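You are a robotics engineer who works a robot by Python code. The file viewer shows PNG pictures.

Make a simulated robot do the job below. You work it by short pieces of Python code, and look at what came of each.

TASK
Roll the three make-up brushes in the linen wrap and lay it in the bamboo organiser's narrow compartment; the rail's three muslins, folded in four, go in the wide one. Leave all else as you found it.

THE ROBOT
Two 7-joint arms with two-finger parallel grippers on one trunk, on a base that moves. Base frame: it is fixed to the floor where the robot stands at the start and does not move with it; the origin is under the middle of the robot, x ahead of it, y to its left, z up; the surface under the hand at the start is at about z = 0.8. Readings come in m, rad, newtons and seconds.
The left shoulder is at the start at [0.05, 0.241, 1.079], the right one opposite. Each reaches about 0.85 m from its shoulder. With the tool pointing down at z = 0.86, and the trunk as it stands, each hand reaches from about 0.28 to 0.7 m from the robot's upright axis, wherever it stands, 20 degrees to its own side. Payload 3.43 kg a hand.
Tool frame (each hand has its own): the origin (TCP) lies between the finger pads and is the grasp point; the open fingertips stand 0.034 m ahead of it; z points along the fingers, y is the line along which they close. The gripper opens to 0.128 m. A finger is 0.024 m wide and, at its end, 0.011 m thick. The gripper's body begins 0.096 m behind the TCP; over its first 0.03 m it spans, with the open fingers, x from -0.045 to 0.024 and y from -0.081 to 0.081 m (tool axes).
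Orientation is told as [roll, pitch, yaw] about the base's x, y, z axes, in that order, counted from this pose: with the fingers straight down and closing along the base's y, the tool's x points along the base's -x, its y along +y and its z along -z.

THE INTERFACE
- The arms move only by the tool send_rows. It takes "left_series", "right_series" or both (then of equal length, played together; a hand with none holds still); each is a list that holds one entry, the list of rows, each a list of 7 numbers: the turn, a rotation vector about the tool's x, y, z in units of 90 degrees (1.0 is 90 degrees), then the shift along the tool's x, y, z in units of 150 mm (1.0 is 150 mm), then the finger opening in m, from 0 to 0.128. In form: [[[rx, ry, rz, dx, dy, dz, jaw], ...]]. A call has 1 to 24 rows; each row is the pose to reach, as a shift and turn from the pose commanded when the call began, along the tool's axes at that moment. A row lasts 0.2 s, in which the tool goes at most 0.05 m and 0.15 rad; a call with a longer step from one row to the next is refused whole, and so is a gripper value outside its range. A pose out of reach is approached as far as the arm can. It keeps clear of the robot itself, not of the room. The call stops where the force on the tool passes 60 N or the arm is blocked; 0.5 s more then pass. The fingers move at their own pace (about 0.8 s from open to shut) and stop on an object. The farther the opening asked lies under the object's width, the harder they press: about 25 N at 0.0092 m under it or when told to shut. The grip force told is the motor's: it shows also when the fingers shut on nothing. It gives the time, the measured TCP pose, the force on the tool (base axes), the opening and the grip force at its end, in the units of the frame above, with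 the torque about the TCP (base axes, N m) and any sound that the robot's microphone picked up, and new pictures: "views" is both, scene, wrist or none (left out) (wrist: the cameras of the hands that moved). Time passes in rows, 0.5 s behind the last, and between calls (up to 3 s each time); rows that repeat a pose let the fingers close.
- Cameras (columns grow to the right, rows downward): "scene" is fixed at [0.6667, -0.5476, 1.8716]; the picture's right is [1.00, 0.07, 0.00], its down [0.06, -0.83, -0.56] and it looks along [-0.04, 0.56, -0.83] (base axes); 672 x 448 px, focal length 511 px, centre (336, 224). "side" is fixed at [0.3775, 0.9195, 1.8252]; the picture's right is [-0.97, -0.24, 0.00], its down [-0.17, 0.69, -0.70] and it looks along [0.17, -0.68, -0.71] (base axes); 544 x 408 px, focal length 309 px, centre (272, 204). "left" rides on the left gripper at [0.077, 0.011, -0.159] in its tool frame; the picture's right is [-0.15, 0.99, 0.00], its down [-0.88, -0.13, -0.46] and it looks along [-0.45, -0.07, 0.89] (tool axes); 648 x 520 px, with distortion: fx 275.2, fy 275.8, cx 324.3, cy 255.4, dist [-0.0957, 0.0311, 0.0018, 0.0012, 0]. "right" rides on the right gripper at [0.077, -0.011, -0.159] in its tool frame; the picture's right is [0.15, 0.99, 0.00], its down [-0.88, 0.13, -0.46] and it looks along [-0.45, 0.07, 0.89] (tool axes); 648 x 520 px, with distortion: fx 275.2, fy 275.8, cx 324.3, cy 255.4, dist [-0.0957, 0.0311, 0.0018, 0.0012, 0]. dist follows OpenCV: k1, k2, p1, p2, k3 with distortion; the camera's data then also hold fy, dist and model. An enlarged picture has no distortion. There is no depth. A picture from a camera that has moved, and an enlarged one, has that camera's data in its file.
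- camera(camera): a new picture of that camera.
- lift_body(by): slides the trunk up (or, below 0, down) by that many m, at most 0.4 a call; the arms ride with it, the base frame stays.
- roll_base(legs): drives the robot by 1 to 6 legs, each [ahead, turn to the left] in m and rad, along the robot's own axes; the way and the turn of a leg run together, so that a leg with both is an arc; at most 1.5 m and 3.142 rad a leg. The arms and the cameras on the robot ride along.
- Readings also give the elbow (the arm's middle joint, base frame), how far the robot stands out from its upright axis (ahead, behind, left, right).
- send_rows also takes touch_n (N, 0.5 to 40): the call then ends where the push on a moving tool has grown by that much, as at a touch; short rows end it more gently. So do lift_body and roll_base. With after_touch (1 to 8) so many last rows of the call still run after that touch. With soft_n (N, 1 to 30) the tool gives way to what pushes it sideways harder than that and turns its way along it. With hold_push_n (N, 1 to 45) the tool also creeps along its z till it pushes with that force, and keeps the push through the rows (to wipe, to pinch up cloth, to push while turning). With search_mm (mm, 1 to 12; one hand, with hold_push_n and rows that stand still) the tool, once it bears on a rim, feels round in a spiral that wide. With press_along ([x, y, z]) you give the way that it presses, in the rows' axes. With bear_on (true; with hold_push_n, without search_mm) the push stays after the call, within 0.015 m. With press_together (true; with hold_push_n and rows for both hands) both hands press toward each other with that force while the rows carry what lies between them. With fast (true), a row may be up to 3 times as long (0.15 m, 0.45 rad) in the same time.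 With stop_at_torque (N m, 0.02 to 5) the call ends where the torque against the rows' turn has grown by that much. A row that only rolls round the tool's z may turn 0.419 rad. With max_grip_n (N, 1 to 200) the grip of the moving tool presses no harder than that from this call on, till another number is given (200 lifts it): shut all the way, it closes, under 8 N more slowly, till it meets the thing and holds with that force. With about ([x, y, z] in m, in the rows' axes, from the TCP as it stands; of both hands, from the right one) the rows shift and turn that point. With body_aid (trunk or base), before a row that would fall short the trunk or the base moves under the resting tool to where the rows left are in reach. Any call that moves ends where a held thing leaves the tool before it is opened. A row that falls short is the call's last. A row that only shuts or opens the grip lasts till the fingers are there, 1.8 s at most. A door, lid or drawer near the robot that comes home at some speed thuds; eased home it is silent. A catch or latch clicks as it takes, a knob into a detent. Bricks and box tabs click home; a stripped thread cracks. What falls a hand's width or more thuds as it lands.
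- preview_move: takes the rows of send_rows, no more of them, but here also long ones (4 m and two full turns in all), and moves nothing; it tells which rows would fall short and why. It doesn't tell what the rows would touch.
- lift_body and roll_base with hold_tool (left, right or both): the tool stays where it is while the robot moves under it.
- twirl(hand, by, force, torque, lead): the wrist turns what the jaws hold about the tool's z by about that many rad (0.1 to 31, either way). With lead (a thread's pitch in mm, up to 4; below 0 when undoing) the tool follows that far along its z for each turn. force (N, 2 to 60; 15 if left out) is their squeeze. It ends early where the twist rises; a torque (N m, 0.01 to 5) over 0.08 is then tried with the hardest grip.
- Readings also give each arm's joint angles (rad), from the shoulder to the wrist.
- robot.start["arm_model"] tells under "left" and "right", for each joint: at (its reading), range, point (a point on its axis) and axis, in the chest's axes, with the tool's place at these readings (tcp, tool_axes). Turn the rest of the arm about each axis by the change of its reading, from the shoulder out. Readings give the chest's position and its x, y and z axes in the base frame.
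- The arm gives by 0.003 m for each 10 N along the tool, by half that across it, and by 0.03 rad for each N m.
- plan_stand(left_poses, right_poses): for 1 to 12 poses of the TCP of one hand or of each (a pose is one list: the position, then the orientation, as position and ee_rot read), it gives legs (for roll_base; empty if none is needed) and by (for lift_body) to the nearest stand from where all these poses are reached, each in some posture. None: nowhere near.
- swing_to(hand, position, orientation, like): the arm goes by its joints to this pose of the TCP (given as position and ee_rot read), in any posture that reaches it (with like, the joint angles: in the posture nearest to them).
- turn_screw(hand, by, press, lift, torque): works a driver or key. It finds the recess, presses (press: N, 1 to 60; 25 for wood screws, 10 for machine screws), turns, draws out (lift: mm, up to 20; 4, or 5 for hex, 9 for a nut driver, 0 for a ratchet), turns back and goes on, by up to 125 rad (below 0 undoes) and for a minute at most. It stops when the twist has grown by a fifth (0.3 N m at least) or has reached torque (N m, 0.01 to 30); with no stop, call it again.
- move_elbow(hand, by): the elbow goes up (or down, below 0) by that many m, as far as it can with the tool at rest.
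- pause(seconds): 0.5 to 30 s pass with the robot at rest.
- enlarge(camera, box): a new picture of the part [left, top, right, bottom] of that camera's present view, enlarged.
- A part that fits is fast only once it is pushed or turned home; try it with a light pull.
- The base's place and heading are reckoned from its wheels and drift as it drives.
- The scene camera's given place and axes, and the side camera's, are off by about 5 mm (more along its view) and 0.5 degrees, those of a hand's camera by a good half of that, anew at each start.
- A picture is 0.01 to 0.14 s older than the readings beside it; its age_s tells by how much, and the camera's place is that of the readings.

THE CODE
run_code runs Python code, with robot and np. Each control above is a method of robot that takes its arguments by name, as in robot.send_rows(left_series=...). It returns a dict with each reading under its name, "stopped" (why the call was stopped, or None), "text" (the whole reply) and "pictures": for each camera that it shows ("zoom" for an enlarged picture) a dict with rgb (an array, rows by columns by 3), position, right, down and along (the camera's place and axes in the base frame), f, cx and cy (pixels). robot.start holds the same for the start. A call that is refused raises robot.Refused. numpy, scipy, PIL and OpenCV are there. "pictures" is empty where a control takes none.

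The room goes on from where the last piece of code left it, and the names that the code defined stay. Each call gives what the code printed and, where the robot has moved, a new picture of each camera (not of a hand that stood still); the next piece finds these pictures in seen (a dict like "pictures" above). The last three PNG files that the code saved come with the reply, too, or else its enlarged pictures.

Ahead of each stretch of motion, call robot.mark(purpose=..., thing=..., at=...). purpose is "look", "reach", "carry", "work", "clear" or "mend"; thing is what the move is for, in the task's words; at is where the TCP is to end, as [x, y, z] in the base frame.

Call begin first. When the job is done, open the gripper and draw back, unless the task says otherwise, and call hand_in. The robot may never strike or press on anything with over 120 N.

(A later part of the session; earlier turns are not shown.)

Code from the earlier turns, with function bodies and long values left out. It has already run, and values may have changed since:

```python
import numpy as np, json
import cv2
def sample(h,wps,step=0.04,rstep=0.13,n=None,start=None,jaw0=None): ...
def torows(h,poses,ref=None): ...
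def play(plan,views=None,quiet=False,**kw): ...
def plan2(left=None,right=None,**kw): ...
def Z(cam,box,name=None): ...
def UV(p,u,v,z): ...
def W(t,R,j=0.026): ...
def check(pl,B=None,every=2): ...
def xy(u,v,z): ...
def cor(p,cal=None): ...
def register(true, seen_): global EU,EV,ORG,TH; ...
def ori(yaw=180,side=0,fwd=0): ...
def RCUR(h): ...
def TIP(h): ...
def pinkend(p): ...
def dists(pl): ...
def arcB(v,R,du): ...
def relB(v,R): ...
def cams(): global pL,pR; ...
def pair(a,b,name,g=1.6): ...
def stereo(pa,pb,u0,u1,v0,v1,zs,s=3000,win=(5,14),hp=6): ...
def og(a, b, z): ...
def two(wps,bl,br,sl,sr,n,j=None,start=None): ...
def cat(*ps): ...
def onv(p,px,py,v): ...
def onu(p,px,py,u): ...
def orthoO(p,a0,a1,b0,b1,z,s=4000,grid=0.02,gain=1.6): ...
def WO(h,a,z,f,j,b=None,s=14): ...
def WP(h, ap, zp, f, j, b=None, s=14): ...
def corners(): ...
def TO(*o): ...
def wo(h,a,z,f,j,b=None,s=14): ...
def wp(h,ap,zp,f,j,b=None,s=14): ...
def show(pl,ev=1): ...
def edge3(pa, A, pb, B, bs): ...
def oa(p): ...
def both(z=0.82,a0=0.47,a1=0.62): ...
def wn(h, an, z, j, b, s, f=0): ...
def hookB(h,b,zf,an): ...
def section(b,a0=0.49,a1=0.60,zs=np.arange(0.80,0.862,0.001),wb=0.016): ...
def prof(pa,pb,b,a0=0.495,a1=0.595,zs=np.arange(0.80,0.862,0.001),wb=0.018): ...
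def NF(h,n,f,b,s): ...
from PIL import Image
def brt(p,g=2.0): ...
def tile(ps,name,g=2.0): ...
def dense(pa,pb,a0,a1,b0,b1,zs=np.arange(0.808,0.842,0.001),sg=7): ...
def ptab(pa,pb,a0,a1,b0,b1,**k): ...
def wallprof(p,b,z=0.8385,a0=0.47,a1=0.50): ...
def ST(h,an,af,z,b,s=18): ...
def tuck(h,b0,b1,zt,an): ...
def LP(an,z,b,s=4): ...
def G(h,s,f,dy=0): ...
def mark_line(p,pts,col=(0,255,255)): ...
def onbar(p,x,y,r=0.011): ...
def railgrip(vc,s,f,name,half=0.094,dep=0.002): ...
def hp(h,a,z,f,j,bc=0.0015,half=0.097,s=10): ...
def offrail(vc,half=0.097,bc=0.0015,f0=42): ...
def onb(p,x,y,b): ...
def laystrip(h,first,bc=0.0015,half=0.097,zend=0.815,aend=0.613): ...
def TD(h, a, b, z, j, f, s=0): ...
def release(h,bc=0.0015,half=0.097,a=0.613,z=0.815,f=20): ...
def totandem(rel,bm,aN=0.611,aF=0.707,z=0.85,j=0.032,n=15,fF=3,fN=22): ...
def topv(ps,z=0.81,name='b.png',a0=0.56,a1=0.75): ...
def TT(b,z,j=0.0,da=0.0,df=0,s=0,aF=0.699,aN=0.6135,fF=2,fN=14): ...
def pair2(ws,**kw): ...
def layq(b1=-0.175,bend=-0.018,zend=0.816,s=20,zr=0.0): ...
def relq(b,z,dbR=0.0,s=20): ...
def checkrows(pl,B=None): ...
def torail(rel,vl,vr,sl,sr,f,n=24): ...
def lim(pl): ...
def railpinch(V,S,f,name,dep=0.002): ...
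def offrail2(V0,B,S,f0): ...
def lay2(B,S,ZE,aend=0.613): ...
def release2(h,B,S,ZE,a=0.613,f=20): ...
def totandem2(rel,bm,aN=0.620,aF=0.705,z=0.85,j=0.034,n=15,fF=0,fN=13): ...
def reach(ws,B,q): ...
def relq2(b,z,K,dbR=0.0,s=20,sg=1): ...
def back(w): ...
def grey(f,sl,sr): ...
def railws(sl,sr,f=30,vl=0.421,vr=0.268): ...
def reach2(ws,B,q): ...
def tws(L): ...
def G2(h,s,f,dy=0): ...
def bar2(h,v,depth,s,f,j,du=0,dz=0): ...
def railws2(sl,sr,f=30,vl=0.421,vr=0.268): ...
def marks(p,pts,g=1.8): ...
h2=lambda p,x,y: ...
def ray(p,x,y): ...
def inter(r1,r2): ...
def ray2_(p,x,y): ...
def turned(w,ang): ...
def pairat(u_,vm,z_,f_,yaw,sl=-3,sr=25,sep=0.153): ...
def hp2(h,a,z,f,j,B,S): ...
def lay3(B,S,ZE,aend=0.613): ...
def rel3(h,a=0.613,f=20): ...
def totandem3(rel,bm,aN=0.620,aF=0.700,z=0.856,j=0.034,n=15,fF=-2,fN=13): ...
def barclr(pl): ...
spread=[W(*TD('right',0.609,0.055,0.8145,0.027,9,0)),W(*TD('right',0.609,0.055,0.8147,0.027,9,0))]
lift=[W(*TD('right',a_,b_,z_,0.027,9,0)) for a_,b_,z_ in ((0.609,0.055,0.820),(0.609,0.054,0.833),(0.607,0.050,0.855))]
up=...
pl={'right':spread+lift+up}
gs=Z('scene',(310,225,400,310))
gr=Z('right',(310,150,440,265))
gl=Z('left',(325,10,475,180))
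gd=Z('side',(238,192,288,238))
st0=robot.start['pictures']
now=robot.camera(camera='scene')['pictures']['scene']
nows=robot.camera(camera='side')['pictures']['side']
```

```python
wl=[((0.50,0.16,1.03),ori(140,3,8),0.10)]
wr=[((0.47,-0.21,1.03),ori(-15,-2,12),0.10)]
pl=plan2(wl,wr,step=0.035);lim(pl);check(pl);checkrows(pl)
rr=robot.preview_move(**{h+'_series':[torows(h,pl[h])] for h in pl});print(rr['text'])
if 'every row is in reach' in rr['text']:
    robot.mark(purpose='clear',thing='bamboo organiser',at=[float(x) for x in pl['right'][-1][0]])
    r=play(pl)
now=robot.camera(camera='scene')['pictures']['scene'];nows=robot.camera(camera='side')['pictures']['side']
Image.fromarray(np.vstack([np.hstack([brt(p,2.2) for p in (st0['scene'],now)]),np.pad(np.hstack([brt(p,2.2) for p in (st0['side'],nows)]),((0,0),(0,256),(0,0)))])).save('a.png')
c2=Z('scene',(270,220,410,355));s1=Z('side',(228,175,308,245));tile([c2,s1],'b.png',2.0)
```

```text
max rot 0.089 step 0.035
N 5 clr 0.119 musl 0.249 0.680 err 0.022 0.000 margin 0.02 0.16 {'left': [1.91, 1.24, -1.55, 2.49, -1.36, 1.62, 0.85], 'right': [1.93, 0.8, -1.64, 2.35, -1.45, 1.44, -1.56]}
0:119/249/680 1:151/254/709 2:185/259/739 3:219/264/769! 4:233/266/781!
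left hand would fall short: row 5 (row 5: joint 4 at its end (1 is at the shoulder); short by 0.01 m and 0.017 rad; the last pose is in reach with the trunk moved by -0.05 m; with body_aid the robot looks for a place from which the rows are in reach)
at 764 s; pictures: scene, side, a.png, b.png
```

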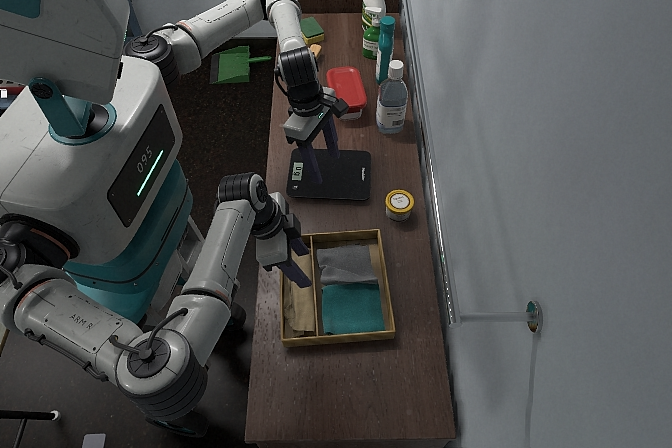

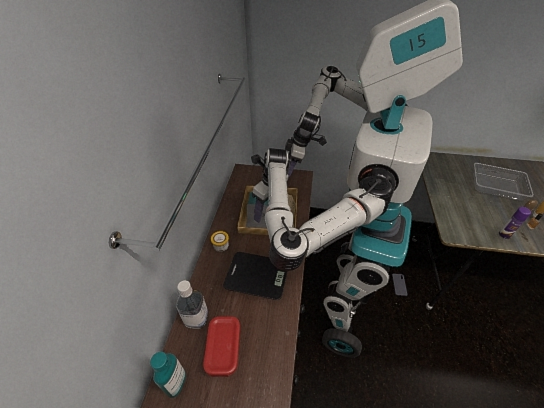

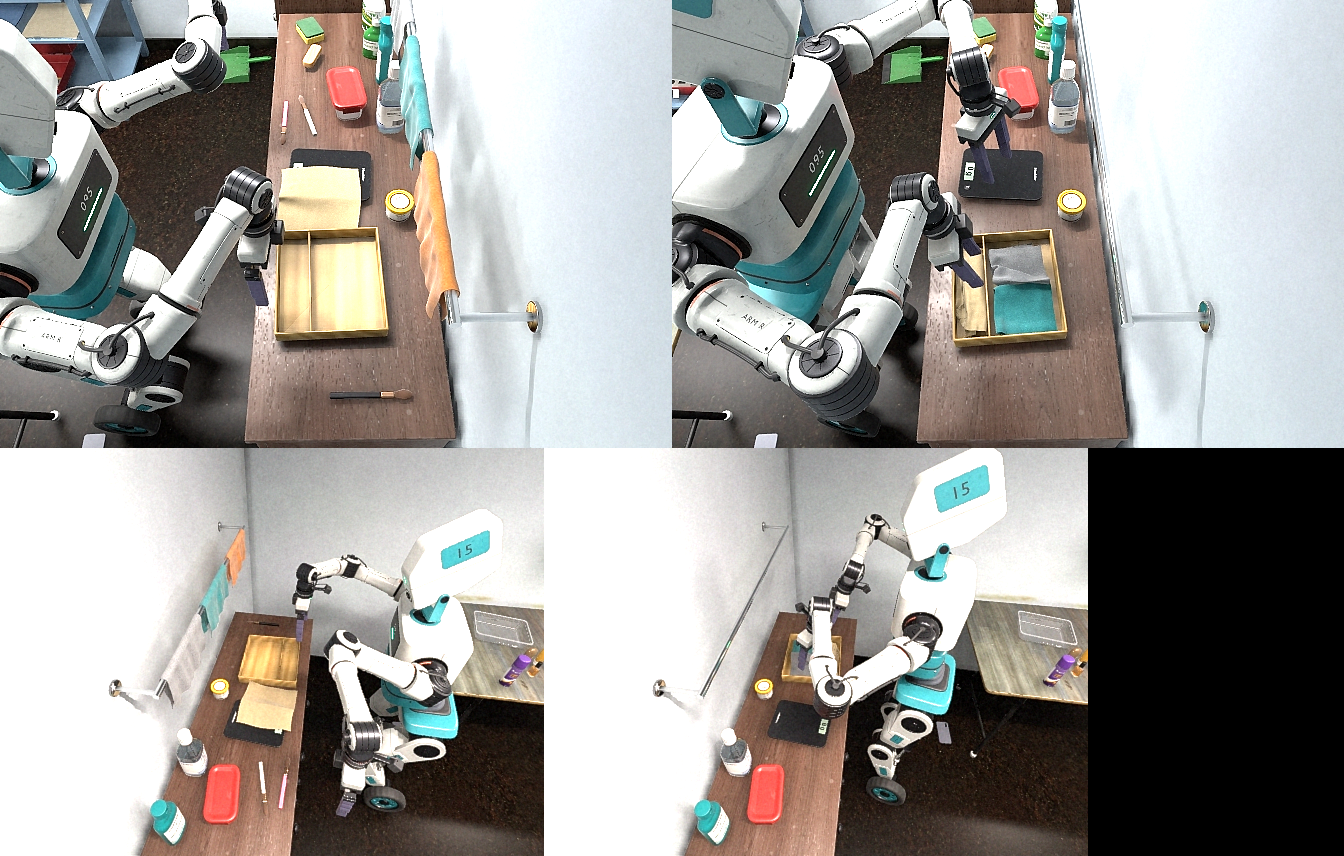

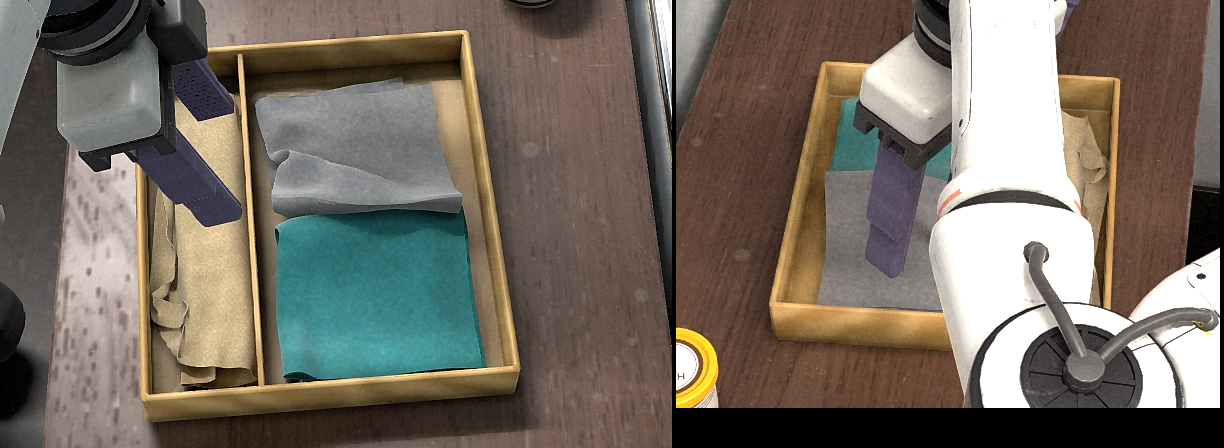

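```python
wl=[((0.565,0.20,1.02),ori(140,3,8),0.10)]
wr=[((0.485,-0.235,1.02),ori(-15,-2,12),0.10)]
pl=plan2(wl,wr,step=0.035);lim(pl);check(pl);checkrows(pl)
rr=robot.preview_move(**{h+'_series':[torows(h,pl[h])] for h in pl});print(rr['text'])
if 'every row is in reach' in rr['text']:
    robot.mark(purpose='clear',thing='bamboo organiser',at=[float(x) for x in pl['right'][-1][0]])
    r=play(pl)
c2=Z('scene',(270,220,410,355));s1=Z('side',(228,175,308,245));tile([c2,s1],'b.png',2.0)
k1=Z('right',(380,0,648,200));Image.fromarray(brt(k1,2.5)).save('a.png')
```

```text
max rot 0.072 step 0.029
N 6 clr 0.124 musl 0.249 0.679 err 0.000 0.000 margin 0.16 0.20 {'left': [1.76, 1.35, -1.5, 2.35, -1.48, 1.63, 0.55], 'right': [1.87, 0.87, -1.64, 2.31, -1.5, 1.45, -1.67]}
0:124/249/679 1:163/255/706 2:203/262/733 3:243/269/761 4:283/278/789 5:300/282/800
every row is in reach
t 766.3 stopped None
  left tip [0.5666 0.2    1.0215] rot [ -2.7   7.8 144.8] F [1.4, -1.1, 0.5] w 0.1009 g 0.0 q [ 1.6   1.34 -1.32  2.34 -1.48  1.67  0.55]
  right tip [ 0.4844 -0.2355  1.0202] rot [  5.1 -10.9 -10.8] F [1.8, -1.0, -1.4] w 0.1002 g 0.0 q [ 1.86  0.87 -1.62  2.31 -1.5   1.46 -1.67]
   ["left joints allow a turn about the tool's z of: [3.491, -2.443]", "right joints allow a turn about the tool's z of: [4.712, -1.222]", 'stops so far: 2']
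at 766 s; pictures: scene, right, left, side, b.png, a.png
```

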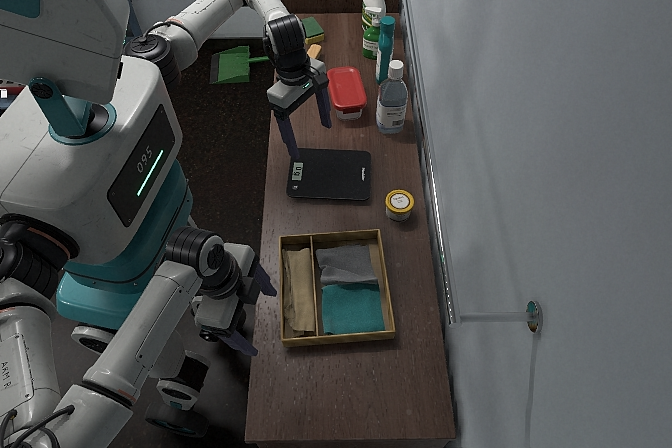

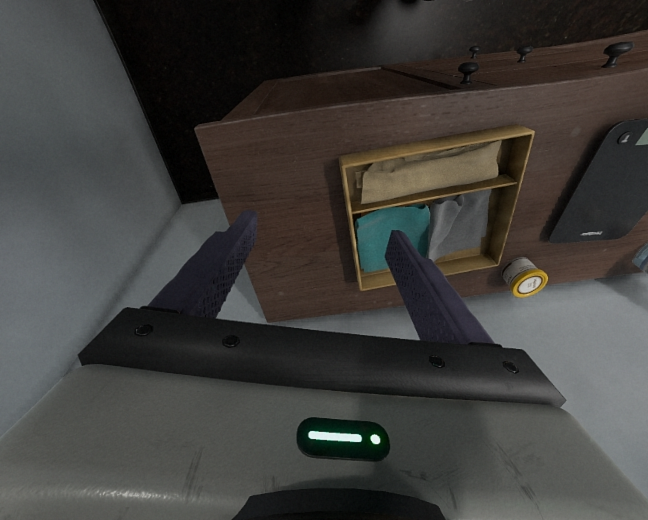

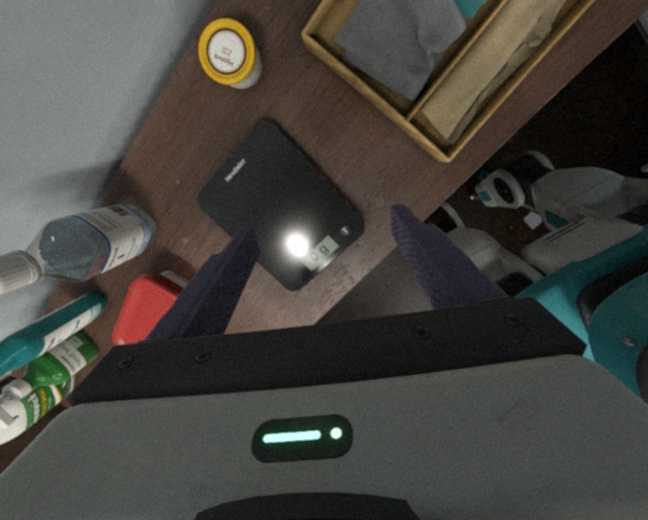

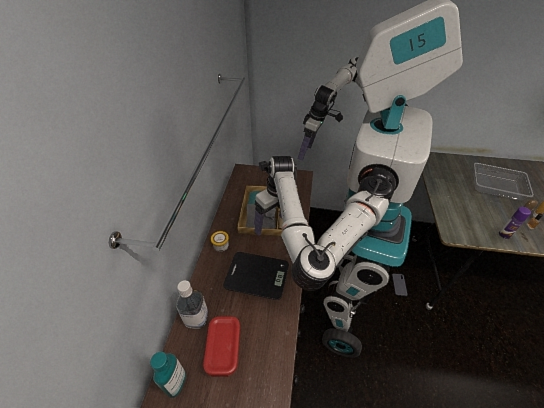

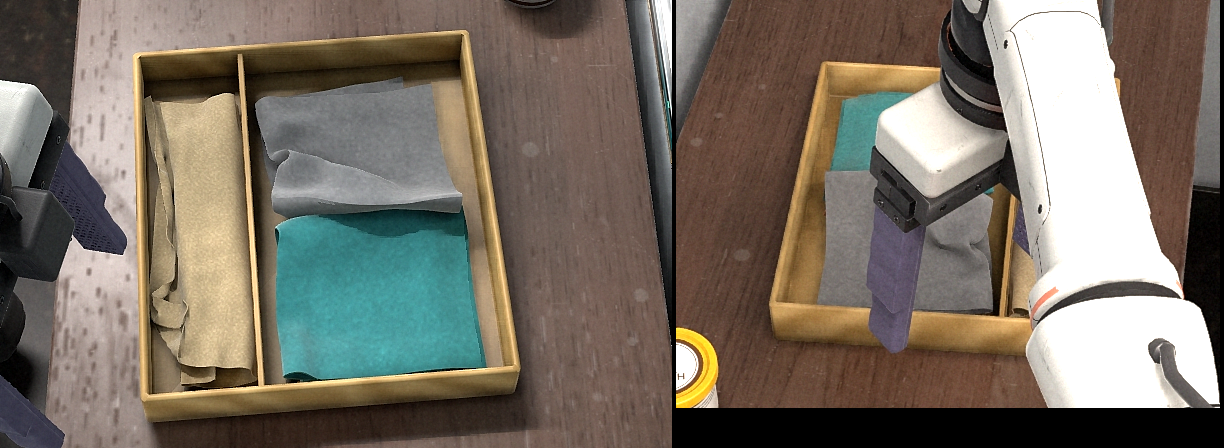

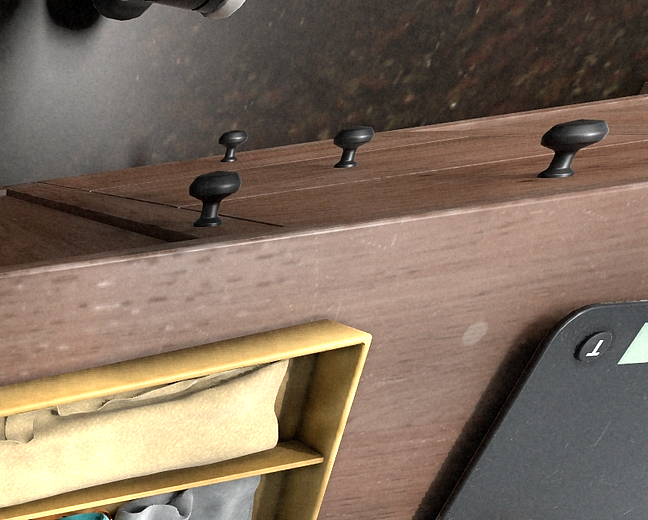

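Request:
hand_in()

```text
Handed in.
```

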